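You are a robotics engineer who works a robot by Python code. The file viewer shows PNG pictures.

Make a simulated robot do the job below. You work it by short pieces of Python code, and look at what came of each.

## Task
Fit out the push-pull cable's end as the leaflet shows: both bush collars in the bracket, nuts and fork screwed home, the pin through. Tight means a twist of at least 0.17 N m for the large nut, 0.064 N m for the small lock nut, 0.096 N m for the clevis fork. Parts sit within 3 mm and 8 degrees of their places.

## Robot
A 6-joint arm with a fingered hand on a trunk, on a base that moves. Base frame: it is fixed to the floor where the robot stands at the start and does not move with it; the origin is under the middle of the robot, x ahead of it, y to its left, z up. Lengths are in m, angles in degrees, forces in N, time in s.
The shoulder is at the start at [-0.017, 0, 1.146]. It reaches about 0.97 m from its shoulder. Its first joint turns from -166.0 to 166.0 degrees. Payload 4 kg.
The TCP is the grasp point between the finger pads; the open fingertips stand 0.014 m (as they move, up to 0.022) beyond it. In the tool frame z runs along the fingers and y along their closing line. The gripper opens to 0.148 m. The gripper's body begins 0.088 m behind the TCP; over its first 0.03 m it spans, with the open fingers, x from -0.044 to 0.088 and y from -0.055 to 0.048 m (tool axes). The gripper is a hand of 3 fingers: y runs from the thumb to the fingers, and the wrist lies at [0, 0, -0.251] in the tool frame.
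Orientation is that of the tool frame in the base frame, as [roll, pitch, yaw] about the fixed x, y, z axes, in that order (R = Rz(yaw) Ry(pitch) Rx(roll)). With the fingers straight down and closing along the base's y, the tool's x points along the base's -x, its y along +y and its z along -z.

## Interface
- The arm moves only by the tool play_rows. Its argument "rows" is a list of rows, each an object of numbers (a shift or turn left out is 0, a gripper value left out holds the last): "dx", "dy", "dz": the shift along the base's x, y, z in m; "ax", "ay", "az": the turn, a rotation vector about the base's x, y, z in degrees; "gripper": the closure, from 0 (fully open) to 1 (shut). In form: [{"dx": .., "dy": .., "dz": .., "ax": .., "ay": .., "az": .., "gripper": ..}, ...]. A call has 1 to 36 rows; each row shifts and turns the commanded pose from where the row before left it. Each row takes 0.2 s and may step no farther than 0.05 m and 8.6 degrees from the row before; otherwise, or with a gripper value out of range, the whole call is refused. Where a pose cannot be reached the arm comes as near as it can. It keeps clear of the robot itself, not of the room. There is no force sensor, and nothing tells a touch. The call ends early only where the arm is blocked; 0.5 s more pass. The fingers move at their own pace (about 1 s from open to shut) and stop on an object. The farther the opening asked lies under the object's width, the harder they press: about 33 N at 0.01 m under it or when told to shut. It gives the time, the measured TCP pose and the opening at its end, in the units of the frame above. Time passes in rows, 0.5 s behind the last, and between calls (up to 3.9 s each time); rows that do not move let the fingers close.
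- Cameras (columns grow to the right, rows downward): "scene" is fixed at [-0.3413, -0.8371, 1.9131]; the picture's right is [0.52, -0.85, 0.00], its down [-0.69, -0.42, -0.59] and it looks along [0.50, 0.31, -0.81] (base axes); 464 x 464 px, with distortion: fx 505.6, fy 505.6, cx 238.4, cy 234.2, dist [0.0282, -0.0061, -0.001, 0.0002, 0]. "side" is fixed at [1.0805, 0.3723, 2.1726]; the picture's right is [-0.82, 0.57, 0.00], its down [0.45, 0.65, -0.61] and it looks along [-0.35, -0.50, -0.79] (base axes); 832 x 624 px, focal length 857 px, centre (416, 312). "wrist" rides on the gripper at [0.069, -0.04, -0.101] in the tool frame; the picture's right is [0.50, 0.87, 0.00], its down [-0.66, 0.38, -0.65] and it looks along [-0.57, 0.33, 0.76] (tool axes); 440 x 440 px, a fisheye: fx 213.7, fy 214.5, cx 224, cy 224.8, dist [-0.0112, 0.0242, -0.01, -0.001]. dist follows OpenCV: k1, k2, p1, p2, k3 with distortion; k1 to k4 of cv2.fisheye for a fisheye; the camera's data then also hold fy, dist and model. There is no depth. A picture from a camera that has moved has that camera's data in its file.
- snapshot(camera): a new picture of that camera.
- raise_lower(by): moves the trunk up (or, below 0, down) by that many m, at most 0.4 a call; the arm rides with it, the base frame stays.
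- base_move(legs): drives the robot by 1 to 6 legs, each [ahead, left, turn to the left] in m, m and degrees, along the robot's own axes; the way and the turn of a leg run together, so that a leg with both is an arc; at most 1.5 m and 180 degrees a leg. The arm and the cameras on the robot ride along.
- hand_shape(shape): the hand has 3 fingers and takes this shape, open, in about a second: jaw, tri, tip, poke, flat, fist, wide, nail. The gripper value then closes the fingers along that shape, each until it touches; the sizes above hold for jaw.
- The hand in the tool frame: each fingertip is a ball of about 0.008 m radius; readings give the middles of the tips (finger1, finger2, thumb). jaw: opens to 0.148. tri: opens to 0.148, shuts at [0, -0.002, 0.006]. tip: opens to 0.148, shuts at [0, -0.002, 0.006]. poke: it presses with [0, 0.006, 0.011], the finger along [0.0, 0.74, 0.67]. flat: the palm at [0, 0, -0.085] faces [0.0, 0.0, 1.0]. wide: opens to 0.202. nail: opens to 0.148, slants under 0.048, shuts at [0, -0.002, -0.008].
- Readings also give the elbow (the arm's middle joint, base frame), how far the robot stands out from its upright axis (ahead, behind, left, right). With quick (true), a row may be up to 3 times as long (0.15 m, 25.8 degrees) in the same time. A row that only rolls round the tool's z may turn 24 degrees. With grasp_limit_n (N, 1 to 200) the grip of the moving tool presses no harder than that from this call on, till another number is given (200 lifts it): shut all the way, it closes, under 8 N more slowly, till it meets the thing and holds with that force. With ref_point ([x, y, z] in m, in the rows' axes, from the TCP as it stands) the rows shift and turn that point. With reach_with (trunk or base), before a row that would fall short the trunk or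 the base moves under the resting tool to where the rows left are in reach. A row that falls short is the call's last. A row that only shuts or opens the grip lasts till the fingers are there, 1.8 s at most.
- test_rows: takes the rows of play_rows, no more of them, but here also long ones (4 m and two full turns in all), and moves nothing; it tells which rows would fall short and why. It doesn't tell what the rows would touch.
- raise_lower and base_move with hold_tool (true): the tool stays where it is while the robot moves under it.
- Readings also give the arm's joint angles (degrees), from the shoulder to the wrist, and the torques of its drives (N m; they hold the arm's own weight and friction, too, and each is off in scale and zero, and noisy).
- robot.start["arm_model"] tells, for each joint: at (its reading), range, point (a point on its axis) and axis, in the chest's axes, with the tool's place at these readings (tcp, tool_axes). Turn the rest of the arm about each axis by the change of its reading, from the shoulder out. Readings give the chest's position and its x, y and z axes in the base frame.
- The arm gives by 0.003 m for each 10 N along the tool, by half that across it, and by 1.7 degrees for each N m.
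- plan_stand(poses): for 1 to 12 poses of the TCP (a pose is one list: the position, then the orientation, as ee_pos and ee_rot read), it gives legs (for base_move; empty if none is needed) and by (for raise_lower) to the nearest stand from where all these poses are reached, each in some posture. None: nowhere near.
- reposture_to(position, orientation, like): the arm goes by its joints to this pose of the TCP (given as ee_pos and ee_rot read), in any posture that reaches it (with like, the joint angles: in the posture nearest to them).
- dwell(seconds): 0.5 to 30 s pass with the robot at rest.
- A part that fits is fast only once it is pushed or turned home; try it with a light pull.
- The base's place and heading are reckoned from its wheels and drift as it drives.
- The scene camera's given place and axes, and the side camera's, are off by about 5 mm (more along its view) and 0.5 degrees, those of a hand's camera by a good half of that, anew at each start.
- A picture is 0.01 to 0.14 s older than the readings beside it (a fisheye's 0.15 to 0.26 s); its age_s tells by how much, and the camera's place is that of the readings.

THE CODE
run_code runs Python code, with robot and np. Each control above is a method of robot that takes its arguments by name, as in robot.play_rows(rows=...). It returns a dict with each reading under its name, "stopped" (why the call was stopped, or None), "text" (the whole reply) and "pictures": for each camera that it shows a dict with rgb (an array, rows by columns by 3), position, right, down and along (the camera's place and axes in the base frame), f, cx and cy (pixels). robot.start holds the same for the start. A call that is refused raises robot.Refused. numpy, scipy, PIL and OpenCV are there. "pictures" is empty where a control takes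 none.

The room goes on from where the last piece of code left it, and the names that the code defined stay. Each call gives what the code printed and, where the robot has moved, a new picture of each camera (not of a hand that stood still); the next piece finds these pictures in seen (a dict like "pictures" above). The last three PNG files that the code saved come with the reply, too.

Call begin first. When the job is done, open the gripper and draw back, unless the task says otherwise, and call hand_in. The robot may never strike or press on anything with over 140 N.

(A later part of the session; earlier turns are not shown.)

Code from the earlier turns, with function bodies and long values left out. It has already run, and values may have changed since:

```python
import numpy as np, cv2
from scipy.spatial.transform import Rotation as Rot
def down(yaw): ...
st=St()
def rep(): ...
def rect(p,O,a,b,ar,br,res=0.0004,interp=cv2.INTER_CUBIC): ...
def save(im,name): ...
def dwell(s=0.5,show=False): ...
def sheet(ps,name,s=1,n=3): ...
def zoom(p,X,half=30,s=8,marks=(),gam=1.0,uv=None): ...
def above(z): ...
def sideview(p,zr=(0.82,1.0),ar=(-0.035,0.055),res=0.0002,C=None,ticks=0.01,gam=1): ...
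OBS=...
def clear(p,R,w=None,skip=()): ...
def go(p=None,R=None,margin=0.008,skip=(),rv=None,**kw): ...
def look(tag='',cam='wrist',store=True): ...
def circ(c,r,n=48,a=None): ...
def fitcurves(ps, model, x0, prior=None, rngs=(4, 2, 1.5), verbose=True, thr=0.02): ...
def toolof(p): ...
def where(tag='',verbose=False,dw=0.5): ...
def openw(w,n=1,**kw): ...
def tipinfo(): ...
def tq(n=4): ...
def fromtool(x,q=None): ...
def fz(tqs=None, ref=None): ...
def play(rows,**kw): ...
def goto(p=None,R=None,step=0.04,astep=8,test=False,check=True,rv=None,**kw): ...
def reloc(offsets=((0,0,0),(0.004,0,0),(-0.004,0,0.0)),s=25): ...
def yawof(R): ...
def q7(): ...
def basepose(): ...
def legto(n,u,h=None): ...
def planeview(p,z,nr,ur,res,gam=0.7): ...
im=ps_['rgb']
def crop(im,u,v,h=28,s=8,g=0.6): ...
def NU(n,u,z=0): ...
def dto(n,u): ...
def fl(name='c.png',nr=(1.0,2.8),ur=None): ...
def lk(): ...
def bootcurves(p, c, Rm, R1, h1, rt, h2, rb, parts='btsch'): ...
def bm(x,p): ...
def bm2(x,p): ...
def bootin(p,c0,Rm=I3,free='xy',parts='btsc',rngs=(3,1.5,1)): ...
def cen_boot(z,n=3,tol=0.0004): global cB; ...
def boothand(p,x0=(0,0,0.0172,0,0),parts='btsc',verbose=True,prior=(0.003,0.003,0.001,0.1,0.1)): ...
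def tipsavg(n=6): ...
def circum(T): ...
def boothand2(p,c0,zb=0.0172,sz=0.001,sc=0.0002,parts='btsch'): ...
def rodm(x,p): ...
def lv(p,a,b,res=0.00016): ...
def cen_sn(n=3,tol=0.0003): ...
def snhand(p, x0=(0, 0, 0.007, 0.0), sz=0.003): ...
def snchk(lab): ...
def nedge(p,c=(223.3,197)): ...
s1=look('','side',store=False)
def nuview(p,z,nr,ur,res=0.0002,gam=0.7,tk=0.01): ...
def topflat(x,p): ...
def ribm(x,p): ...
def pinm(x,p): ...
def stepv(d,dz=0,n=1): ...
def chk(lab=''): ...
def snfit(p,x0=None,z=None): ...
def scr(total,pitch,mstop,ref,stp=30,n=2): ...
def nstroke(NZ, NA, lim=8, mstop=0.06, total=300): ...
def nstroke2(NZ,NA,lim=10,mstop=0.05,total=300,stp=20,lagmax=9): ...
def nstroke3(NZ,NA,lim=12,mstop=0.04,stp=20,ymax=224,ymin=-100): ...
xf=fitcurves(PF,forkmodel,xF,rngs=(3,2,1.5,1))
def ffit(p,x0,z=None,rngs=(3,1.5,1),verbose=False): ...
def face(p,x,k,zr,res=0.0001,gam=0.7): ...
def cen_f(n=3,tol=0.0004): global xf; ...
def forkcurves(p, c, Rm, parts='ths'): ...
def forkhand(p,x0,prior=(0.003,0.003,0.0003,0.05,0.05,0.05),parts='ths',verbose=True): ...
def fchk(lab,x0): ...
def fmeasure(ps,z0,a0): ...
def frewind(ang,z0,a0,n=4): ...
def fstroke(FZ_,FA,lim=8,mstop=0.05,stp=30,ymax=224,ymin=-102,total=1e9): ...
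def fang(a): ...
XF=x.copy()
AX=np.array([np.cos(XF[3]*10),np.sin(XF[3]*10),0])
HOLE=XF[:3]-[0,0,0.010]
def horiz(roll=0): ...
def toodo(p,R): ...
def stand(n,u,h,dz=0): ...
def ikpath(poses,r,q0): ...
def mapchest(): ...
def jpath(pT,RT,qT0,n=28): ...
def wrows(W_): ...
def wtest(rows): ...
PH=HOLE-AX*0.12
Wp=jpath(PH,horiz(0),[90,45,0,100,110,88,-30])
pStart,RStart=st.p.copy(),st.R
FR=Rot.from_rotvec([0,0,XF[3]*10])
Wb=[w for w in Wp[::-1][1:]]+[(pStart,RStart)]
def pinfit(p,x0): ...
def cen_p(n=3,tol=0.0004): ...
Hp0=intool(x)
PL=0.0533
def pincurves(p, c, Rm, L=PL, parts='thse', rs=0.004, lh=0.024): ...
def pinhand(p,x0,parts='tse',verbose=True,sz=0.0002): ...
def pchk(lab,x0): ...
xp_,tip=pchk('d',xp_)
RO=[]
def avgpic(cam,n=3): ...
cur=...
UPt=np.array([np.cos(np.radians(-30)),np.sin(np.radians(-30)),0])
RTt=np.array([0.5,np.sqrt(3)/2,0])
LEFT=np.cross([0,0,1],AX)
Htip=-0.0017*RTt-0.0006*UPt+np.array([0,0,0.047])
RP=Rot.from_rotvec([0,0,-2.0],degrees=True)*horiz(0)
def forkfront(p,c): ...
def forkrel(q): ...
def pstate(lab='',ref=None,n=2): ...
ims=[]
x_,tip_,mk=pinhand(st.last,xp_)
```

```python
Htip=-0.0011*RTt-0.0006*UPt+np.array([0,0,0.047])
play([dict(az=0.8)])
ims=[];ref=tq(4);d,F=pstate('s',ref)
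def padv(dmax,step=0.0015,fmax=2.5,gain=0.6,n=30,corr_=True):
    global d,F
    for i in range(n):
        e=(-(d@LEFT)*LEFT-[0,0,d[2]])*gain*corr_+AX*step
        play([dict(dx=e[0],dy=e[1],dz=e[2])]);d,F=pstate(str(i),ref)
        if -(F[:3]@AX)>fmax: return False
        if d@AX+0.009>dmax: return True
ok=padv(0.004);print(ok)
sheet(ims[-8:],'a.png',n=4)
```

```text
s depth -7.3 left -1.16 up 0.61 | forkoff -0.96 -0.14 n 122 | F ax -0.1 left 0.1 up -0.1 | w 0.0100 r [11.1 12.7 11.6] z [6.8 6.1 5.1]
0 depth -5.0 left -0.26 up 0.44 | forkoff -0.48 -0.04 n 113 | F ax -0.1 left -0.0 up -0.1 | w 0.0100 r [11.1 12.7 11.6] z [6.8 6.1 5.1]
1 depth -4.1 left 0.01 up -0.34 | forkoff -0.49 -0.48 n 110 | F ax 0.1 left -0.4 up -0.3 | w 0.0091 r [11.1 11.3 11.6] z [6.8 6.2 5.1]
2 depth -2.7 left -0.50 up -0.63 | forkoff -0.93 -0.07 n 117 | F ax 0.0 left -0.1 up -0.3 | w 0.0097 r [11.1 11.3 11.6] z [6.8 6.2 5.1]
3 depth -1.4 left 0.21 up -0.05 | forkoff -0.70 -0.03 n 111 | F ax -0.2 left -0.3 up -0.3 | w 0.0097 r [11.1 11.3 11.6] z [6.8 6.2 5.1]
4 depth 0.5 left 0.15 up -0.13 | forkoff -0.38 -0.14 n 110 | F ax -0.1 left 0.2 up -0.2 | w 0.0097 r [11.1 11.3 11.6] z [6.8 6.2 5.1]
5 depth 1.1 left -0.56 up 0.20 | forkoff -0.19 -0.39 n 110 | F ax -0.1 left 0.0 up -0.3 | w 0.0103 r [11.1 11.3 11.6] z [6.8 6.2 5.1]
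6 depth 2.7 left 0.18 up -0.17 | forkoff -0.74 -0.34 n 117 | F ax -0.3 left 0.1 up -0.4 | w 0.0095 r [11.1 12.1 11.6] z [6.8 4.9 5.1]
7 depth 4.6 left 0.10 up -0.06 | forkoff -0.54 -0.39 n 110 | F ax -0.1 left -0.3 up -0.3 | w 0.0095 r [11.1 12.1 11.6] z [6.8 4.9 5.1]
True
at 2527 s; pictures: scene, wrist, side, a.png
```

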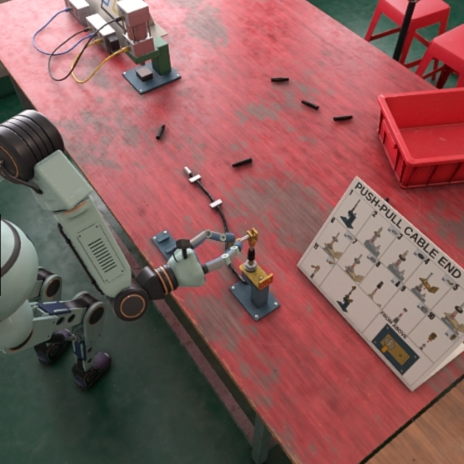

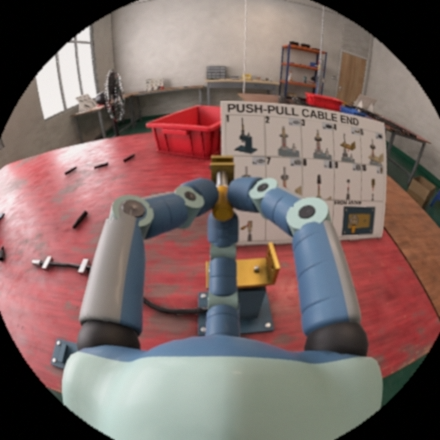

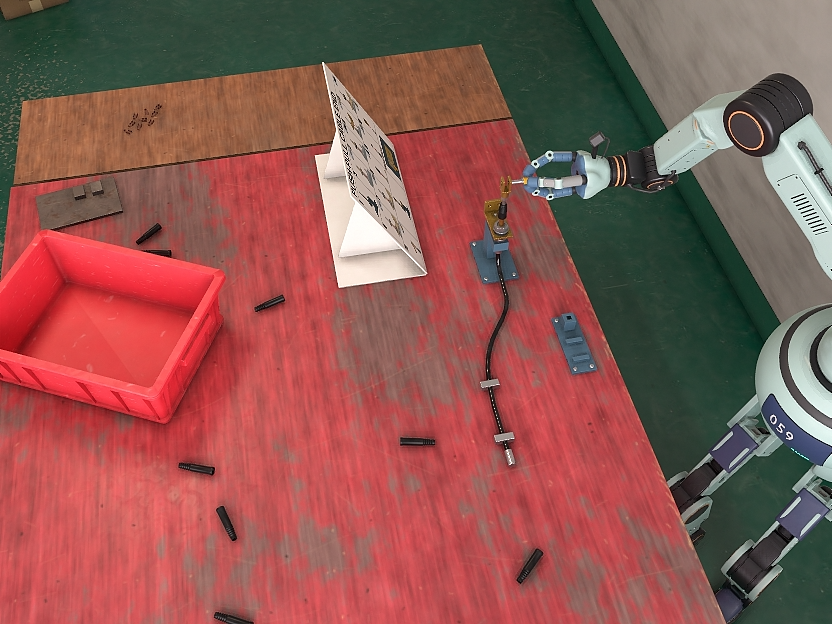

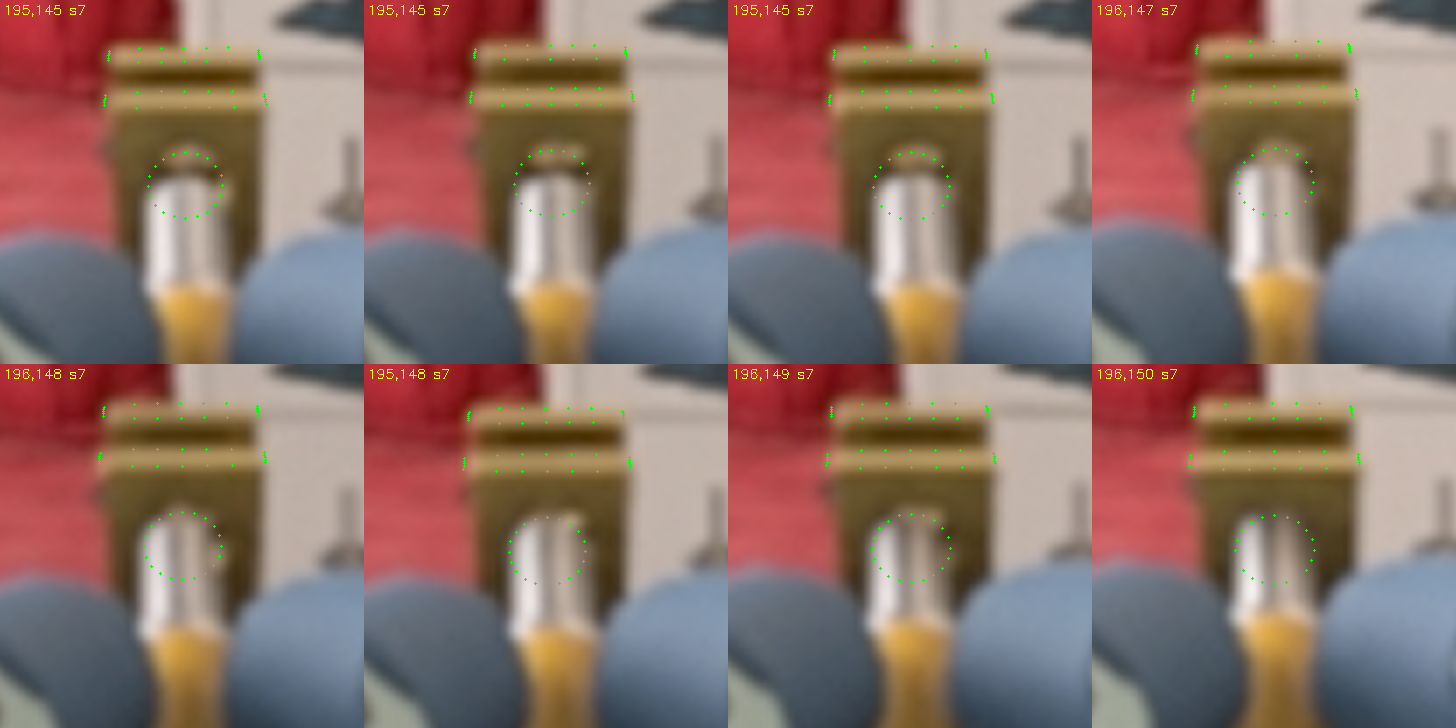

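```python
ims=[]
ok=padv(0.031,step=0.0015,fmax=3.0,gain=0.5);print(ok)
sheet(ims[-8:],'a.png',n=4)
save(np.hstack([zoom(avgpic('side'),None,22,12,uv=(512,184),gam=0.8),zoom(avgpic('scene'),None,22,12,uv=(248,238),gam=0.8)]),'b.png')
```

```text
0 depth 6.3 left 0.38 up -0.12 | forkoff -0.67 -0.30 n 115 | F ax 0.0 left -0.5 up -0.4 | w 0.0095 r [11.1 11.6 11.6] z [6.8 5.6 5.1]
1 depth 8.1 left -0.54 up -0.53 | forkoff -0.55 0.09 n 112 | F ax -0.1 left -0.0 up -0.5 | w 0.0095 r [11.1 12.4 11.6] z [6.8 5.9 5.1]
2 depth 9.5 left -0.32 up 0.55 | forkoff -0.47 -0.45 n 114 | F ax -0.6 left -0.1 up -0.9 | w 0.0088 r [11.1 11.6 11.6] z [6.8 6.9 5.1]
3 depth 11.0 left -0.45 up 0.53 | forkoff -0.81 -0.17 n 122 | F ax -0.1 left -0.1 up -0.9 | w 0.0091 r [11.1 11.6 11.6] z [6.8 6.9 5.1]
4 depth 12.1 left -0.18 up -0.41 | forkoff -0.64 -0.12 n 117 | F ax -0.2 left -0.3 up -0.6 | w 0.0091 r [11.1 11.6 11.6] z [6.8 6.9 5.1]
5 depth 13.9 left -0.03 up 0.42 | forkoff -0.75 -0.07 n 117 | F ax -0.5 left -0.0 up -0.7 | w 0.0091 r [11.1 11.6 11.6] z [6.8 6.9 5.1]
6 depth 14.9 left 0.08 up 0.43 | forkoff -0.73 -0.18 n 114 | F ax -0.3 left -0.2 up -0.8 | w 0.0091 r [11.1 11.6 11.6] z [6.8 6.9 5.1]
7 depth 16.8 left 0.11 up -0.05 | forkoff -0.44 0.17 n 125 | F ax -0.3 left -0.3 up -0.8 | w 0.0091 r [11.1 11.6 11.6] z [6.8 6.9 5.1]
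8 depth 17.7 left 0.45 up 0.26 | forkoff -0.32 -0.20 n 124 | F ax -0.4 left -0.5 up -0.8 | w 0.0091 r [11.1 11.6 11.6] z [6.8 6.9 5.1]
9 depth 19.5 left 0.11 up 0.30 | forkoff -0.29 -0.24 n 117 | F ax -0.1 left -0.0 up -0.8 | w 0.0092 r [10.9 11.8 11.6] z [5.6 5.7 5.1]
10 depth 20.4 left 0.35 up -0.43 | forkoff -0.53 -0.14 n 119 | F ax -0.2 left -0.2 up -0.8 | w 0.0091 r [11.4 12.  11.6] z [6.7 5.2 5.1]
11 depth 21.9 left 0.62 up -0.71 | forkoff -0.51 0.16 n 117 | F ax -0.3 left -0.8 up -0.7 | w 0.0091 r [11.4 12.  11.6] z [6.7 5.2 5.1]
12 depth 23.2 left -0.23 up -0.63 | forkoff -0.42 -0.13 n 122 | F ax -0.1 left -0.3 up -0.9 | w 0.0091 r [11.4 12.  11.6] z [6.7 5.2 5.1]
13 depth 25.6 left 0.16 up -0.31 | forkoff -0.67 -0.09 n 121 | F ax -0.2 left 0.2 up -0.7 | w 0.0091 r [11.4 12.  11.6] z [6.7 5.2 5.1]
14 depth 27.2 left -0.16 up -0.32 | forkoff -0.68 -0.15 n 114 | F ax -0.7 left -0.1 up -1.0 | w 0.0091 r [11.4 12.  11.6] z [6.7 5.2 5.1]
15 depth 27.0 left -0.01 up 0.54 | forkoff -0.40 -0.22 n 119 | F ax -2.6 left 0.1 up -2.8 | w 0.0097 r [11.3 12.  11.6] z [6.  5.2 5.1]
16 depth 27.5 left 0.03 up 0.46 | forkoff -0.60 -0.18 n 116 | F ax -6.1 left 0.2 up -2.2 | w 0.0100 r [11.3 11.6 11.6] z [6.  5.5 5.1]
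False
at 2554 s; pictures: scene, wrist, side, a.png, b.png
```

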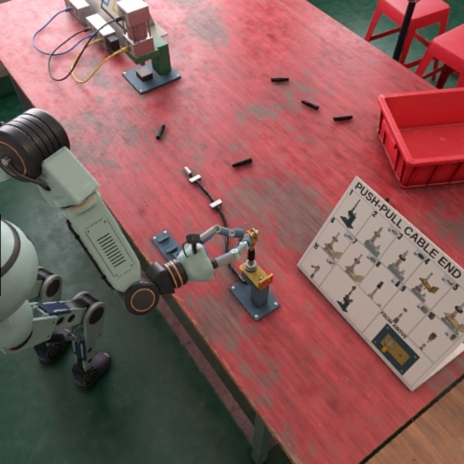

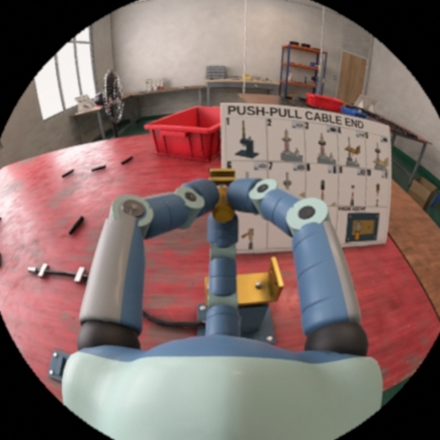

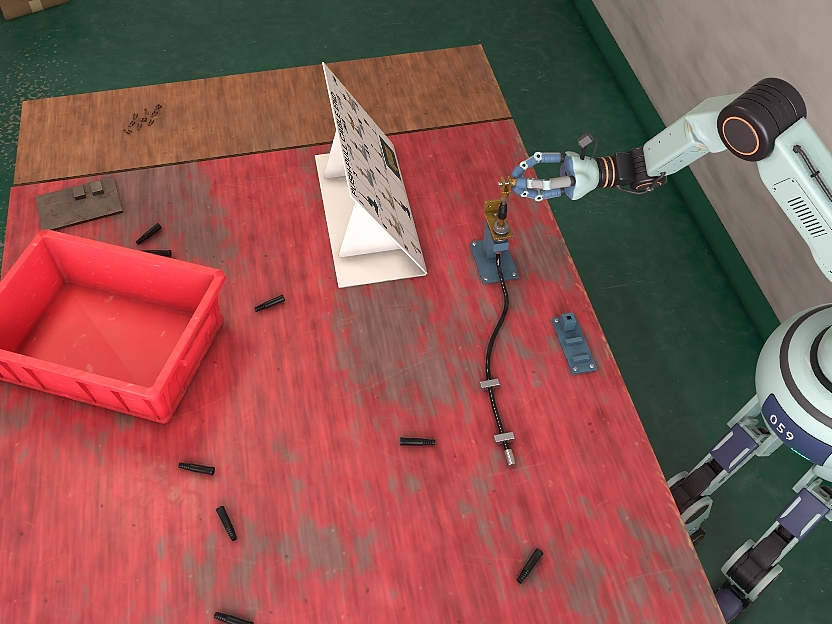

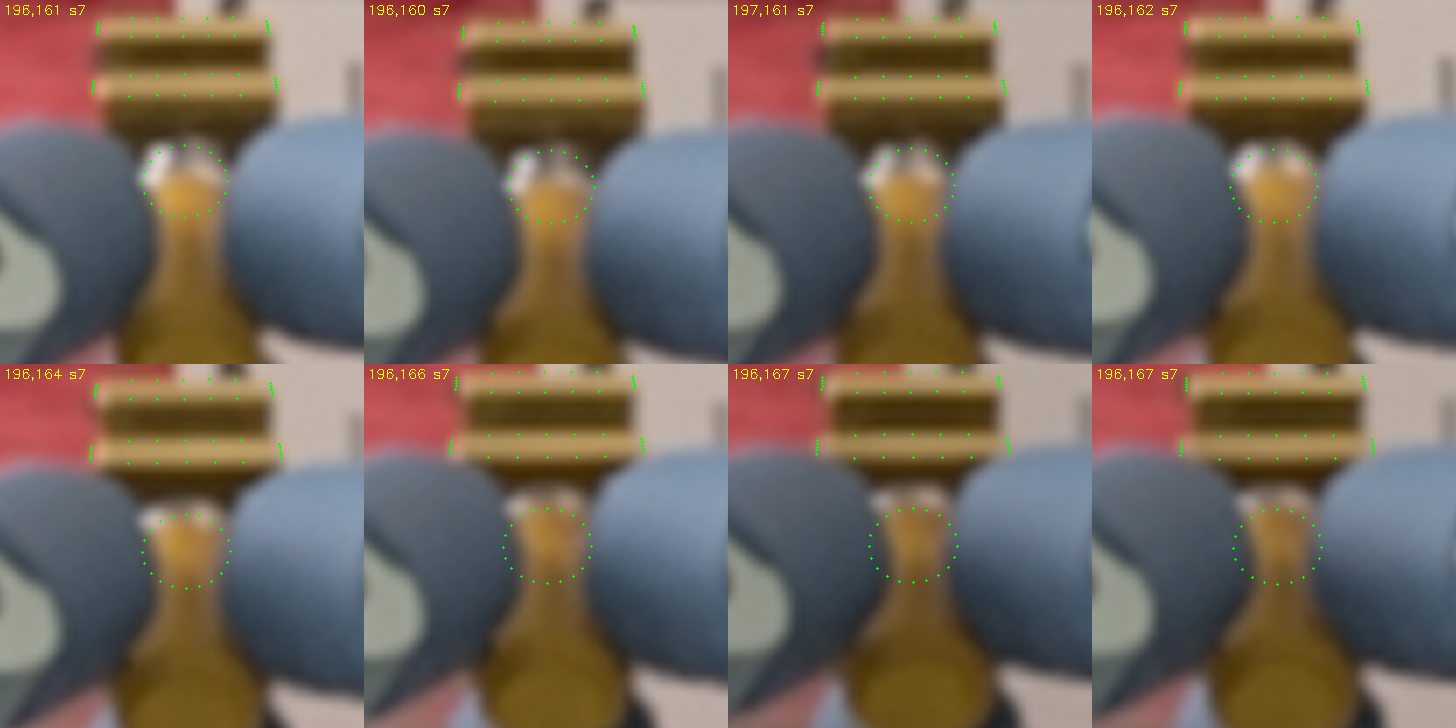

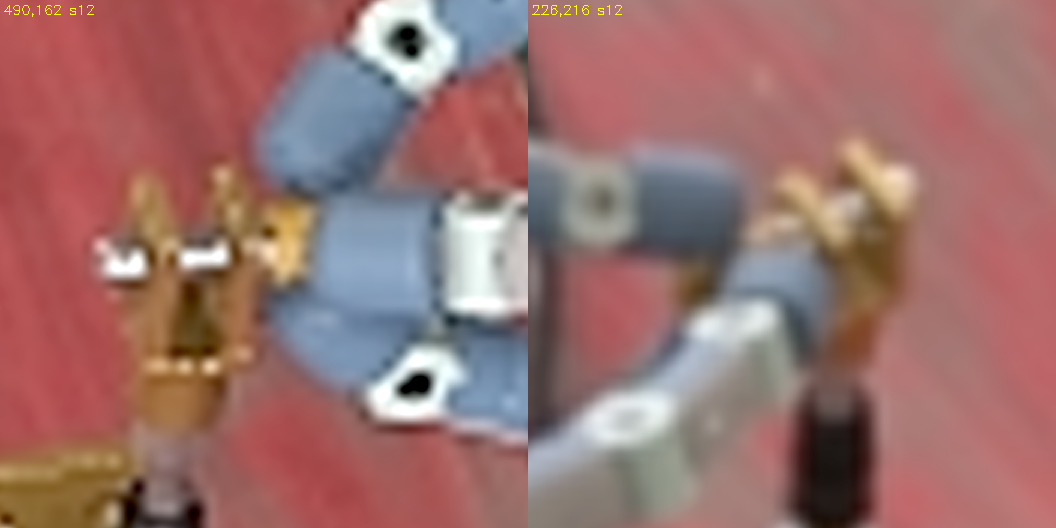

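```python
ims=[]
def axm(s,lab):
    global d,F
    play([dict(dx=AX[0]*s,dy=AX[1]*s)]);d,F=pstate(lab,ref,n=3)
axm(0.001,'push');axm(0.001,'push')
axm(-0.003,'relax');axm(-0.0015,'relax')
for i in range(3):
    axm(-0.001,'pull')
    if F[:3]@AX>2.5: break
sheet(ims,'a.png',n=4)
```

```text
push depth 27.8 left -0.15 up 0.32 | forkoff -0.50 -0.15 n 117 | F ax -8.0 left 1.0 up -2.4 | w 0.0100 r [11.3 11.6 11.6] z [6.  5.5 5.1]
push depth 28.0 left -0.10 up 0.27 | forkoff -0.90 -0.03 n 118 | F ax -10.3 left 1.5 up -2.2 | w 0.0100 r [10.9 11.3 11.6] z [4.5 5.7 5.1]
relax depth 28.0 left -0.14 up -0.38 | forkoff -0.91 -0.12 n 122 | F ax -4.1 left 0.2 up -0.8 | w 0.0102 r [11.  11.3 11.6] z [5.9 5.7 5.1]
relax depth 27.4 left -0.16 up -0.32 | forkoff -0.90 0.15 n 124 | F ax -1.3 left 0.1 up -0.8 | w 0.0104 r [11.5 10.8 11.6] z [6.7 4.8 5.1]
pull depth 26.9 left 0.14 up -0.57 | forkoff -1.09 -0.03 n 124 | F ax -0.2 left -0.3 up -0.7 | w 0.0099 r [11.6 12.7 11.6] z [6.8 6.1 5.1]
pull depth 25.8 left -0.63 up -0.29 | forkoff -0.35 -0.15 n 122 | F ax -0.3 left -0.2 up -1.0 | w 0.0100 r [11.6 12.7 11.6] z [6.8 6.1 5.1]
pull depth 24.8 left -0.14 up -0.24 | forkoff -0.42 -0.10 n 116 | F ax -0.5 left 0.2 up -0.7 | w 0.0103 r [11.6 12.7 11.6] z [6.8 6.1 5.1]
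at 2569 s; pictures: scene, wrist, side, a.png
```

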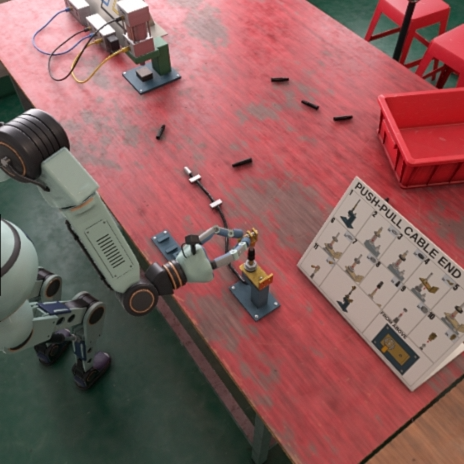

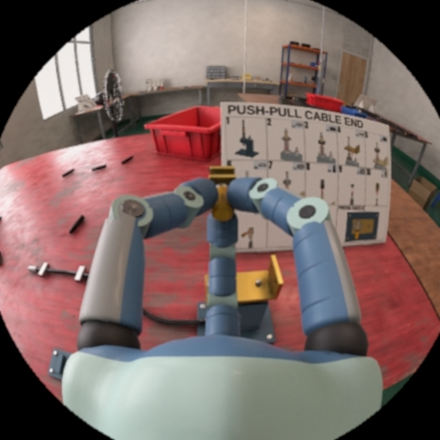

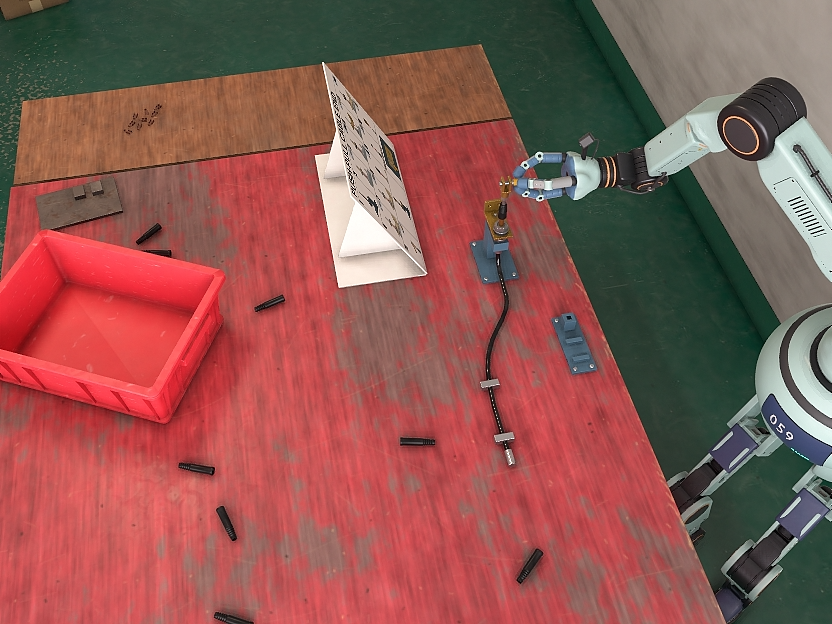

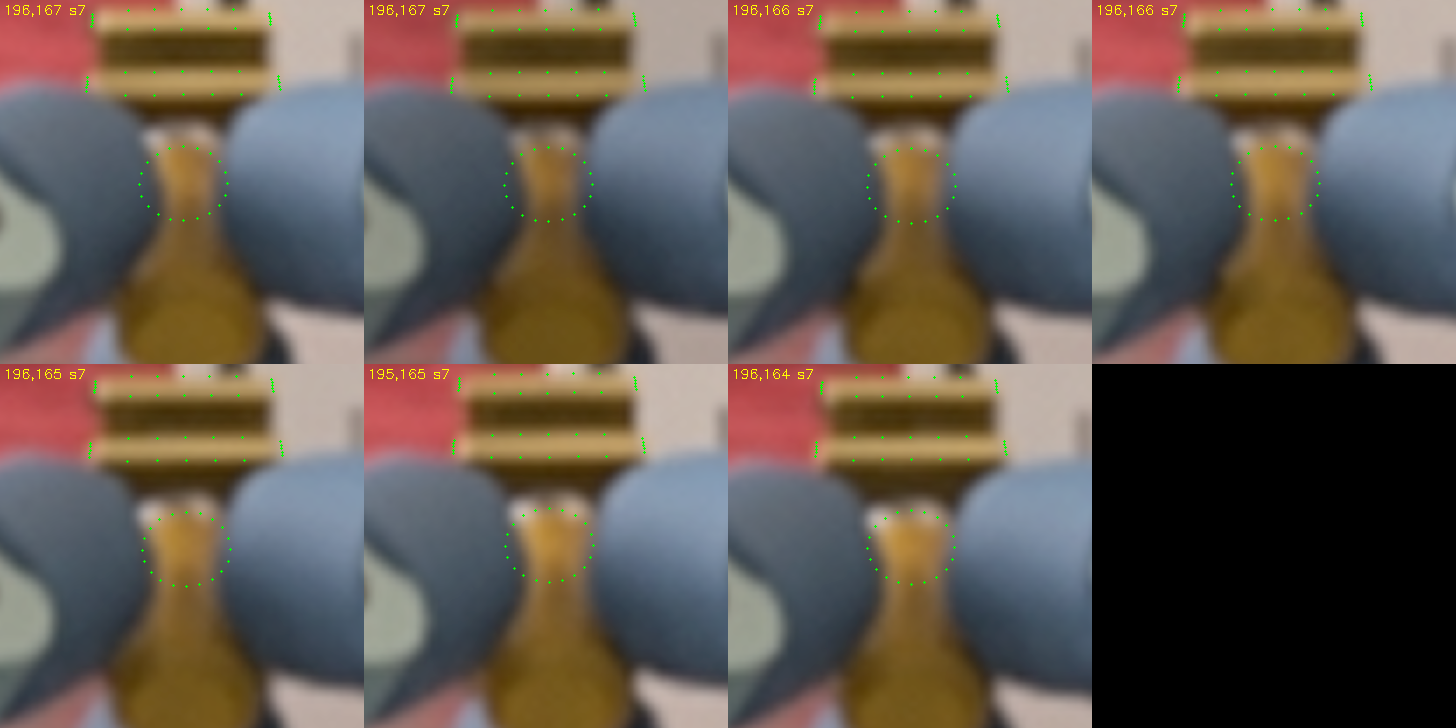

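```python
ims=[]
for i in range(6):
    e=(-(d@LEFT)*LEFT-[0,0,d[2]])*0.3+AX*0.0008
    play([dict(dx=e[0],dy=e[1],dz=e[2])]);d,F=pstate(str(i),ref,n=3)
    if -(F[:3]@AX)>1.2: break
openw(0.03,2);dwell(0.7);openw(0.06,1);dwell(0.5)
t,R=where();qa=st.last
goto(st.p-AX*0.012,step=0.004);where();qb=st.last
sheet([zoom(q,HOLE-AX*0.015,40,7,gam=0.8) for q in (qa,qb)],'a.png',n=2)
save(np.hstack([zoom(avgpic('side'),None,22,12,uv=(512,184),gam=0.8),zoom(avgpic('scene'),None,22,12,uv=(248,238),gam=0.8)]),'b.png')
```

```text
0 depth 24.8 left -0.15 up -0.26 | forkoff -0.52 -0.07 n 115 | F ax -0.3 left 0.1 up -0.7 | w 0.0104 r [11.6 12.7 11.6] z [6.8 6.1 5.1]
1 depth 25.9 left -0.54 up 0.20 | forkoff -0.47 0.03 n 114 | F ax -0.7 left 0.5 up -1.5 | w 0.0098 r [11.6 12.7 11.6] z [6.8 6.1 5.1]
2 depth 26.1 left 0.23 up 0.29 | forkoff -0.94 -0.05 n 124 | F ax -0.5 left -0.1 up -1.1 | w 0.0098 r [11.6 12.7 11.6] z [6.8 6.1 5.1]
3 depth 27.5 left -0.43 up -0.08 | forkoff -0.87 0.15 n 114 | F ax -0.5 left 0.2 up -1.1 | w 0.0099 r [11.6 12.7 11.6] z [6.8 6.1 5.1]
4 depth 28.0 left -0.00 up -0.26 | forkoff -1.09 0.14 n 113 | F ax -2.8 left 0.0 up -1.3 | w 0.0097 r [11.6 12.7 11.6] z [6.8 6.1 5.1]
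at 2585 s; pictures: scene, wrist, side, a.png, b.png
```

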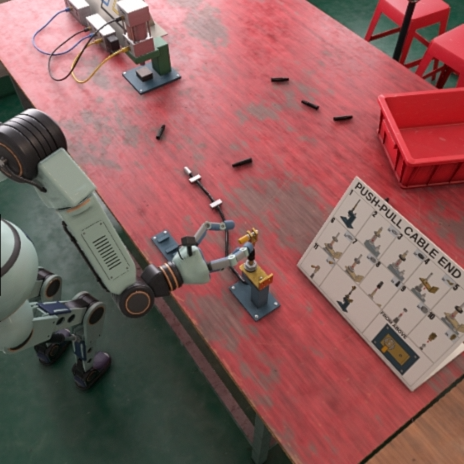

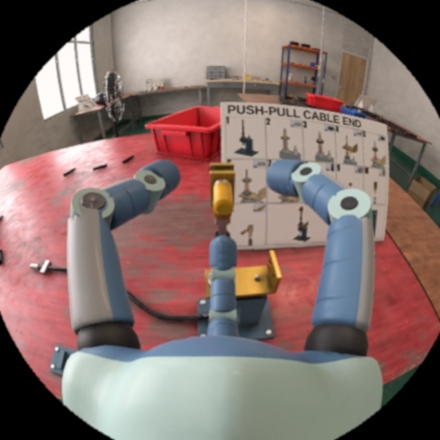

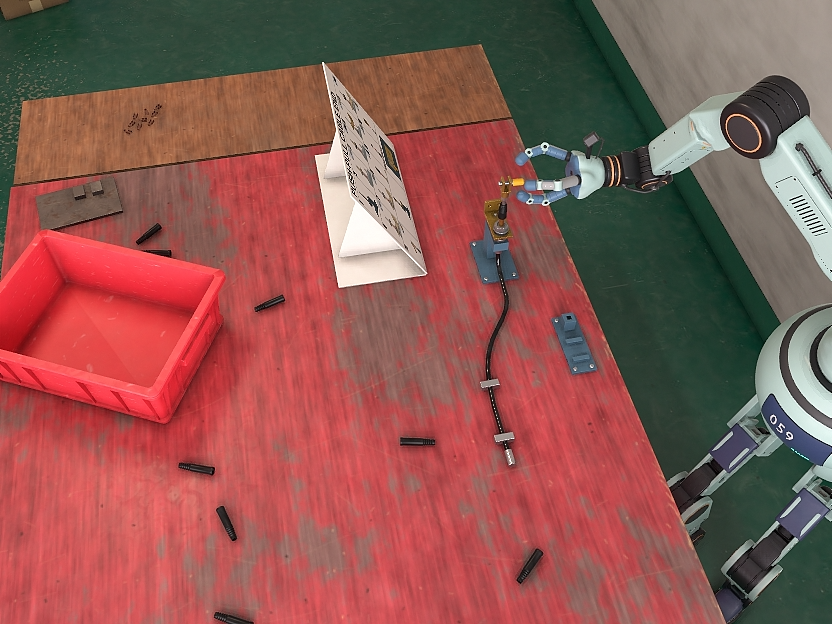

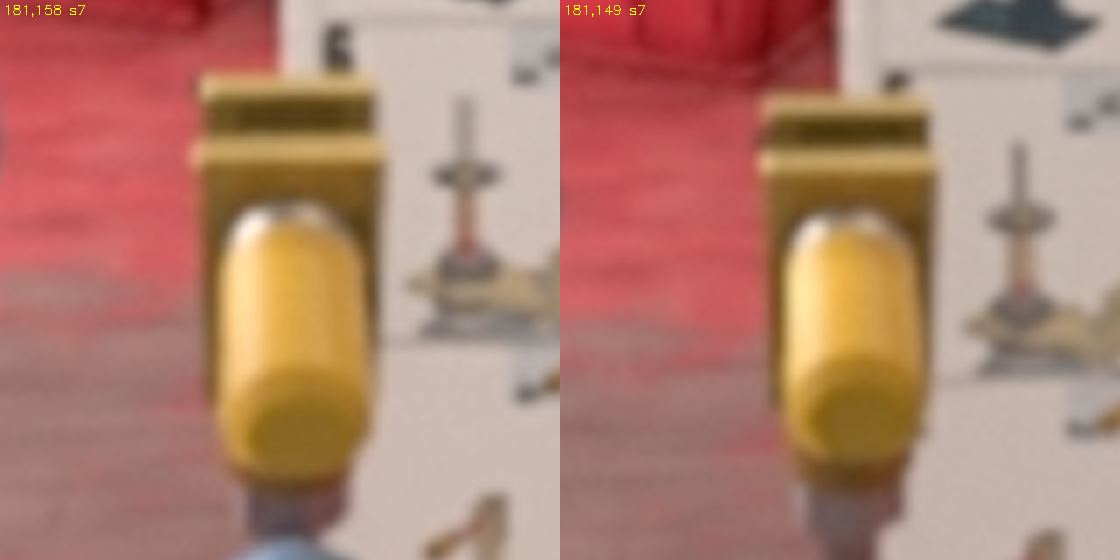

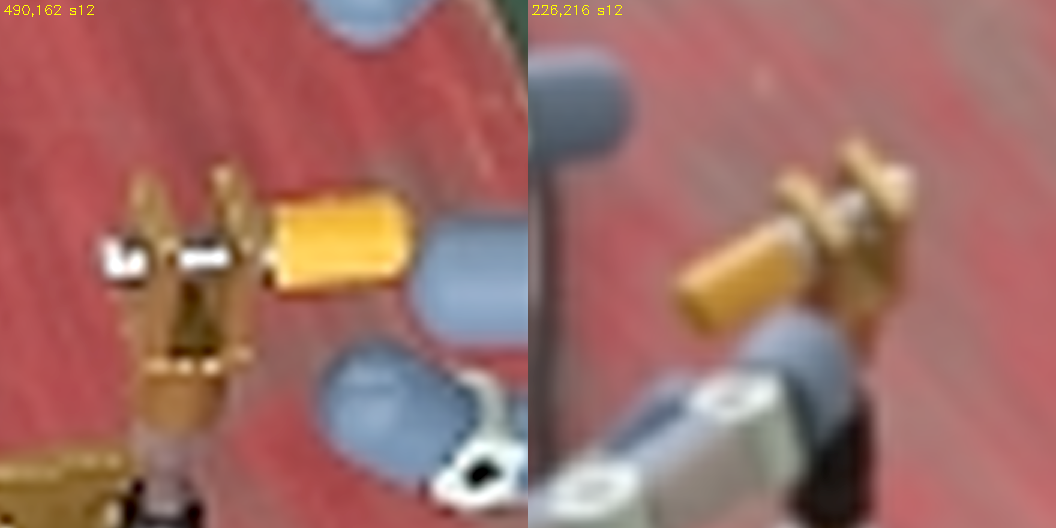

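```python
goto(st.p-AX*0.04,step=0.008)
goto(PH,horiz(0),step=0.015)
OBS['fpin']=(HOLE-AX*0.033,HOLE+AX*0.012,0.008);OBS.pop('pin',None)
print(min(clear(p,R) for p,R in Wb))
play(wrows(Wb));
go([st.p[0],st.p[1],1.09],down(35))
openw(0.11,2)
go(above(1.09),down(35))
go(above(1.035),down(35),step=0.015)
PZ=[]
for y in (35,-20,90,170):
    try:
        go(above(1.035),down(y),rv=np.array([0,0,y-yawof(st.R)]));where();PZ.append(st.last)
    except Exception as ex: print(y,str(ex)[:150])
def axview(p,z,res=0.0001,gam=0.8):
    c=forkc(p);im=rect(p,[c[0],c[1],z],AX,LEFT,(-0.045,0.025),(-0.018,0.018),res);im=(255*(im/255.)**gam).astype(np.uint8)
    for k in np.arange(-0.04,0.0249,0.005):
        x=int(round((k+0.045)/res));cv2.line(im,(x,0),(x,14),(255,255,0),1);cv2.putText(im,f'{k*1000:.0f}',(x-10,28),0,0.4,(255,255,0))
    return im
def forkc(p): return ffit(p,np.r_[XF,xf[4:]])[:3]
save(np.vstack([axview(p,HOLE[2]) for p in PZ[:1]]+[axview(PZ[0],XF[2])]),'a.png')
sheet([zoom(p,HOLE-AX*0.008,55,4,gam=0.8) for p in PZ],'b.png',n=2)
for p in PZ: x=ffit(p,np.r_[XF,xf[4:]]);print(x[:2],np.degrees(x[3]*10))
```

```text
(np.float64(0.0384), 'fpin')
Traceback (most recent call last):
  File "code177", line 8, in <module>
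    go(above(1.09),down(35))
    ~~^^^^^^^^^^^^^^^^^^^^^^
  File "code22", line 33, in go
    return goto(p,R,rv=rv,**kw)
  File "code43", line 37, in goto
    if 'would fall short' in t: raise Exception(t)
                                ^^^^^^^^^^^^^^^^^^
Exception: would fall short: row 6 (row 6: the arm is stretched; short by 0.018 m and 0.0 degrees; the last pose is in reach with the trunk moved by 0.05 m; with reach_with the robot looks for a place from which the rows are in reach)
fingertips at the last pose, as now bent (base frame): [[0.354, -0.544, 1.086], [0.261, -0.599, 1.086], [0.26, -0.491, 1.086]]
at 2596 s; pictures: scene, wrist, side
```

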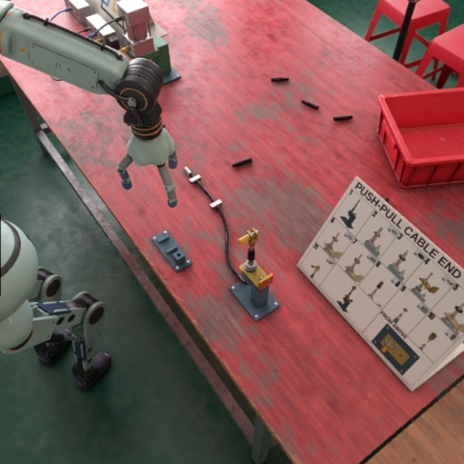

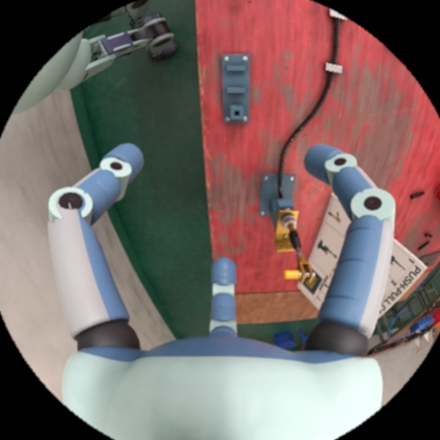

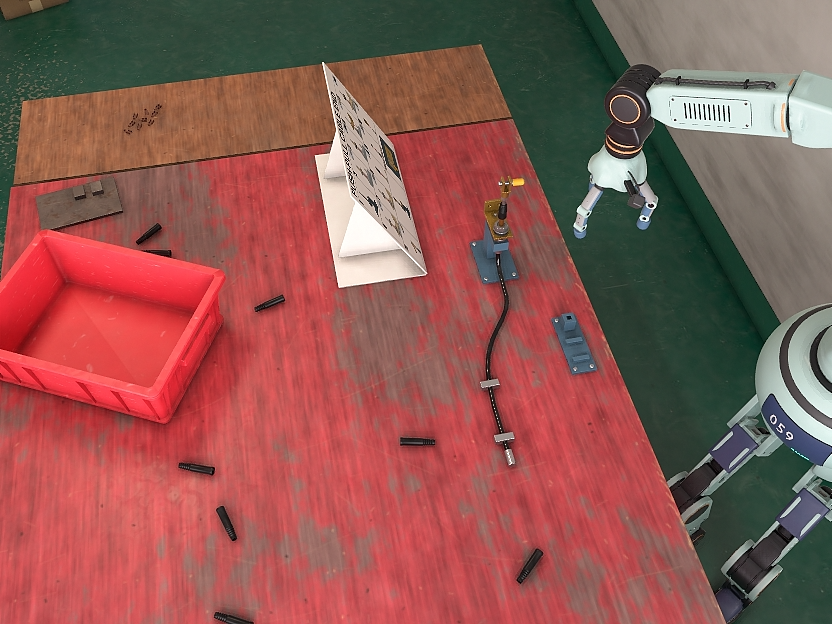

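```python
go(NU(0.29,0.10,1.10),down(35))
r=dto(-0.04,0.30)
go(above(1.10),down(35))
reloc()
go(above(1.035),down(35),step=0.015)
PZ=[]
for y in (35,-55,125,215):
    try:
        go(above(1.035),down(y),rv=np.array([0,0,y-(yawof(st.R)+100)%360+100]));where();PZ.append(st.last)
    except Exception as ex: print(y,str(ex)[:150])
def forkc(p): return ffit(p,np.r_[XF,xf[4:]])[:3]
def axview(p,z,res=0.0001,gam=0.8):
    c=forkc(p);im=rect(p,[c[0],c[1],z],AX,LEFT,(-0.045,0.025),(-0.018,0.018),res);im=(255*(im/255.)**gam).astype(np.uint8)
    for k in np.arange(-0.04,0.0249,0.005):
        x=int(round((k+0.045)/res));cv2.line(im,(x,0),(x,14),(255,255,0),1);cv2.putText(im,f'{k*1000:.0f}',(x-10,28),0,0.4,(255,255,0))
    return im
save(np.hstack([axview(p,HOLE[2]) for p in (PZ[0],PZ[-1])]),'a.png')
sheet([zoom(p,HOLE-AX*0.008,55,4,gam=0.8) for p in PZ],'b.png',n=2)
for p in PZ: x=ffit(p,np.r_[XF,xf[4:]]);print(x[:2],np.degrees(x[3]*10))
```

```text
None [-0.0813, -0.2567, -5.2] [0.295, 0.298, 0.348, 0.405]
leg [-0.165 -0.381  0.   ] dt 4.1 now [-0.032  0.307 -0.001] -0.0
loc n 530 d [-1.65  5.2   0.78] [-0.05  0.07  0.18] med 0.06
loc n 532 d [-0.87 -1.07 -0.14] [-0.07  0.05  0.08] med 0.06
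loc n 530 d [-0.96  0.72 -0.65] [-0.04  0.07 -0.13] med 0.06
OM [-0.05  0.06  5.34] [-0.0969 -0.0025 -0.0002] shift here [-0.0546  0.0309 -0.0007]
[ 0.2475 -0.5213] -25.66552836463872
[ 0.2466 -0.5211] -25.54927690038173
[ 0.2471 -0.52  ] -24.432680119749953
[ 0.2466 -0.521 ] -25.250297946601737
at 2620 s; pictures: scene, wrist, side, a.png, b.png
```

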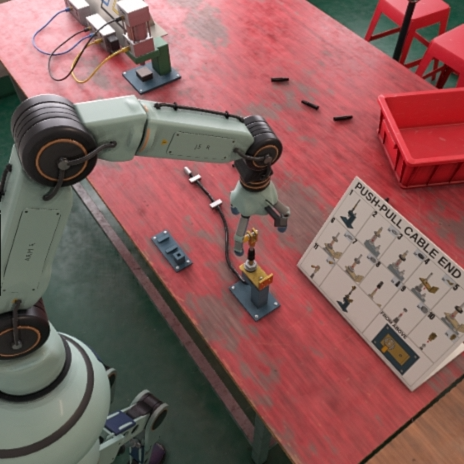

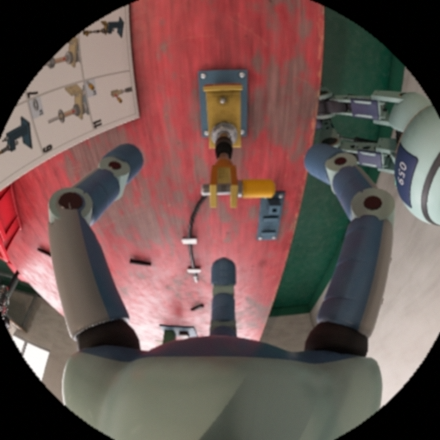

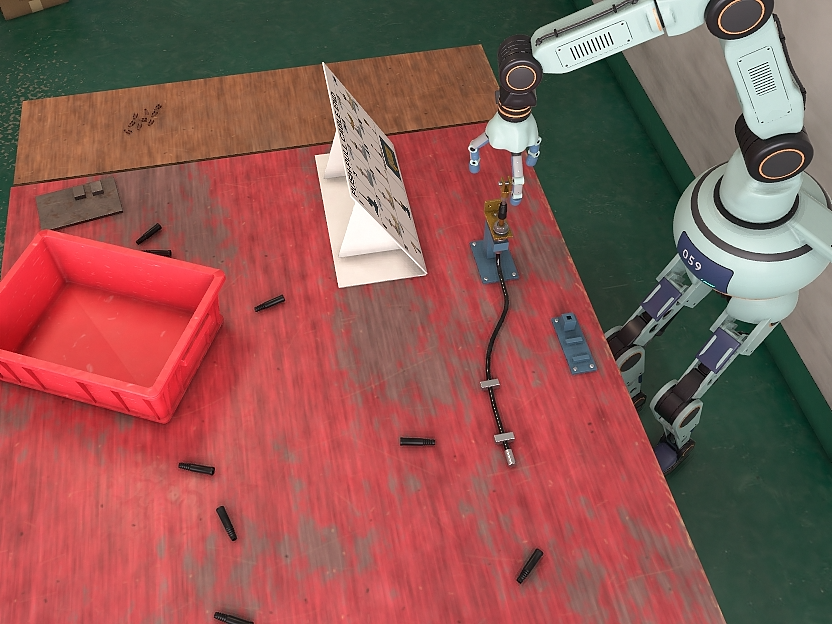

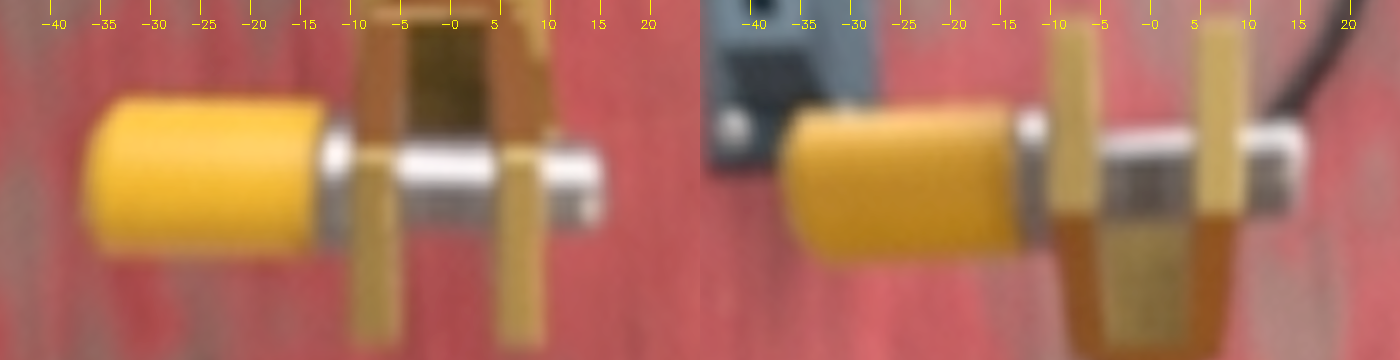

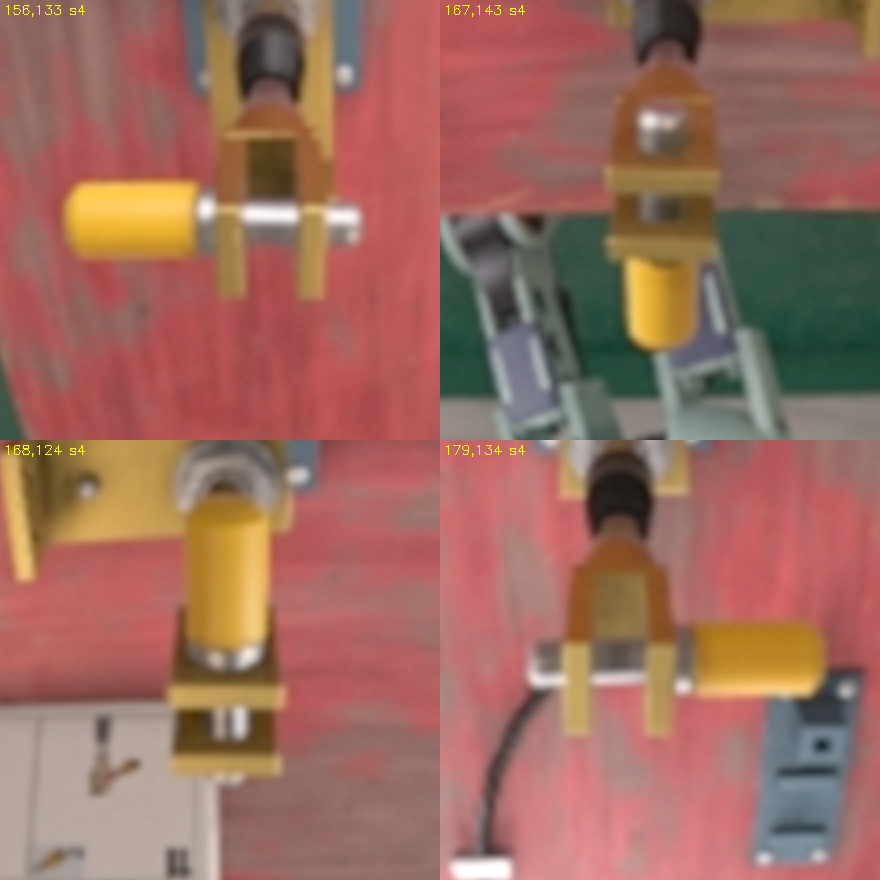

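```python
dwell(20);where();p2=st.last
i1=np.hstack([axview(PZ[-1],HOLE[2]),axview(p2,HOLE[2])])
go(above(1.10),down(215),step=0.02)
openw(0.148,2)
go(NU(0.40,0.20,1.10),down(125))
go(NU(0.30,0.38,1.06),down(125),margin=0.015)
go(NU(0.30,0.38,0.96),down(125),margin=0.015,step=0.02)
where();pl=st.last
save(i1,'a.png')
save(np.hstack([sideview(pl,zr=(0.82,1.05),ar=(-0.05,0.09),res=0.00025,gam=0.7)]),'b.png')
go(NU(0.30,0.38,1.10),down(125),margin=0.015,step=0.02)
go(NU(0.30,0.12,1.15),down(90))
dwell(1.0);rep()
s1=look('','side',store=False);s0=robot.start['pictures']['side']
df=np.abs(cv2.GaussianBlur(s1['rgb'],(0,0),1).astype(int)-cv2.GaussianBlur(s0['rgb'],(0,0),1).astype(int)).max(2)
im=s1['rgb'].copy();im[df>35]=(0,255,255);save(im,'c.png')
```

```text
Traceback (most recent call last):
  File "code179", line 7, in <module>
    go(NU(0.30,0.38,0.96),down(125),margin=0.015,step=0.02)
    ~~^^^^^^^^^^^^^^^^^^^^^^^^^^^^^^^^^^^^^^^^^^^^^^^^^^^^^
  File "code22", line 32, in go
    if c[0]<margin: raise Exception(f'clearance {c}')
                    ^^^^^^^^^^^^^^^^^^^^^^^^^^^^^^^^^
Exception: clearance (np.float64(0.0022), 'fpin')
at 2648 s; pictures: scene, wrist, side
```

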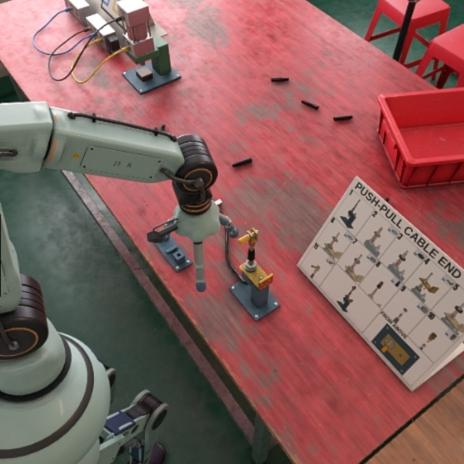

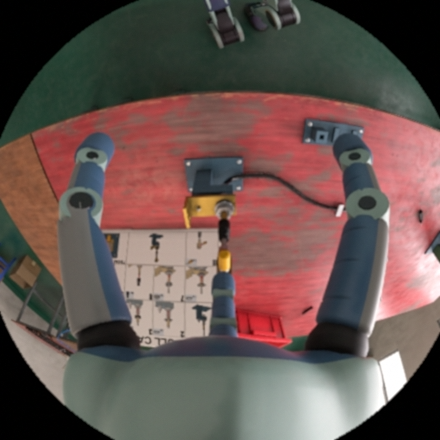

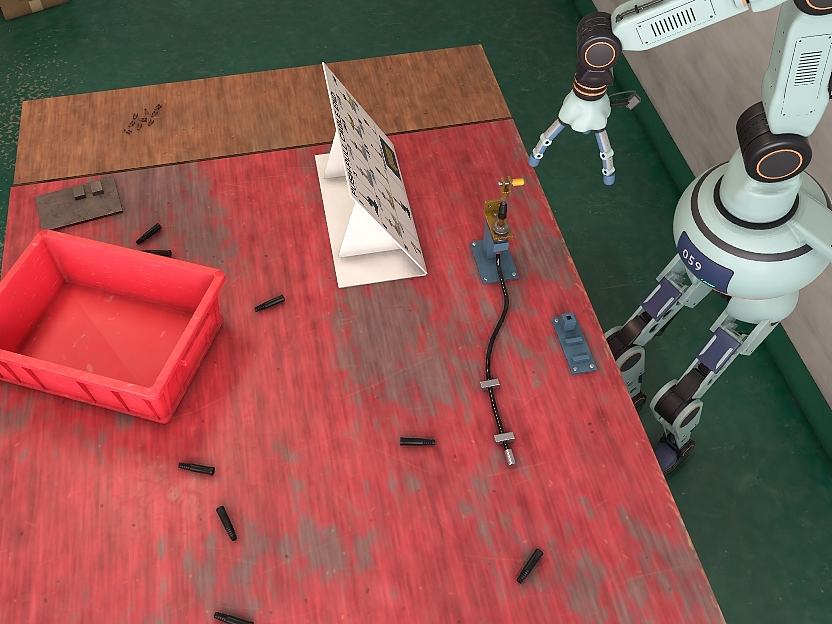

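```python
go(NU(0.30,0.38,1.10),down(125),margin=0.015,step=0.02)
go(NU(0.40,0.20,1.10),down(35),margin=0.02)
go(NU(0.43,0.25,0.90),down(35),margin=0.02,step=0.025)
where();pl=st.last
go(NU(0.40,0.20,1.10),down(35),margin=0.02,step=0.025)
go(NU(0.32,0.05,1.15),down(35),margin=0.02)
dwell(1.0);rep()
save(i1,'a.png')
s1=look('','side',store=False);s0=robot.start['pictures']['side']
save(np.hstack([sideview(pl,zr=(0.83,0.97),ar=(-0.045,0.045),res=0.00022,gam=0.7),cv2.resize(zoom(s1,None,53,6,uv=(505,215),gam=0.85),(637,637))[:sideview(pl,zr=(0.83,0.97),ar=(-0.045,0.045),res=0.00022).shape[0]]]),'b.png')
df=np.abs(cv2.GaussianBlur(s1['rgb'],(0,0),1).astype(int)-cv2.GaussianBlur(s0['rgb'],(0,0),1).astype(int)).max(2)
im=s1['rgb'].copy();im[df>35]=(0,255,255);save(im,'c.png')
```

```text
t 2658.8 pos [0.3556, -0.204, 1.1508] rot [180.0, -0.2, 29.7] w 0.1479 | cmd [ 0.274  -0.1726  1.15  ] [-180.    0.   35.] 
  q [-12.8, 4.5, 0.0, 88.8, -2.0, 77.4, 67.9] tq [-0.48, -14.47, 0.2, -6.85, 0.05, 0.02, -0.01] tips [[0.0715, 0.0405, 0.0064], [-0.0706, 0.041, 0.0069], [-0.0007, -0.0826, 0.0059]]
at 2659 s; pictures: scene, wrist, side, a.png, b.png, c.png
```

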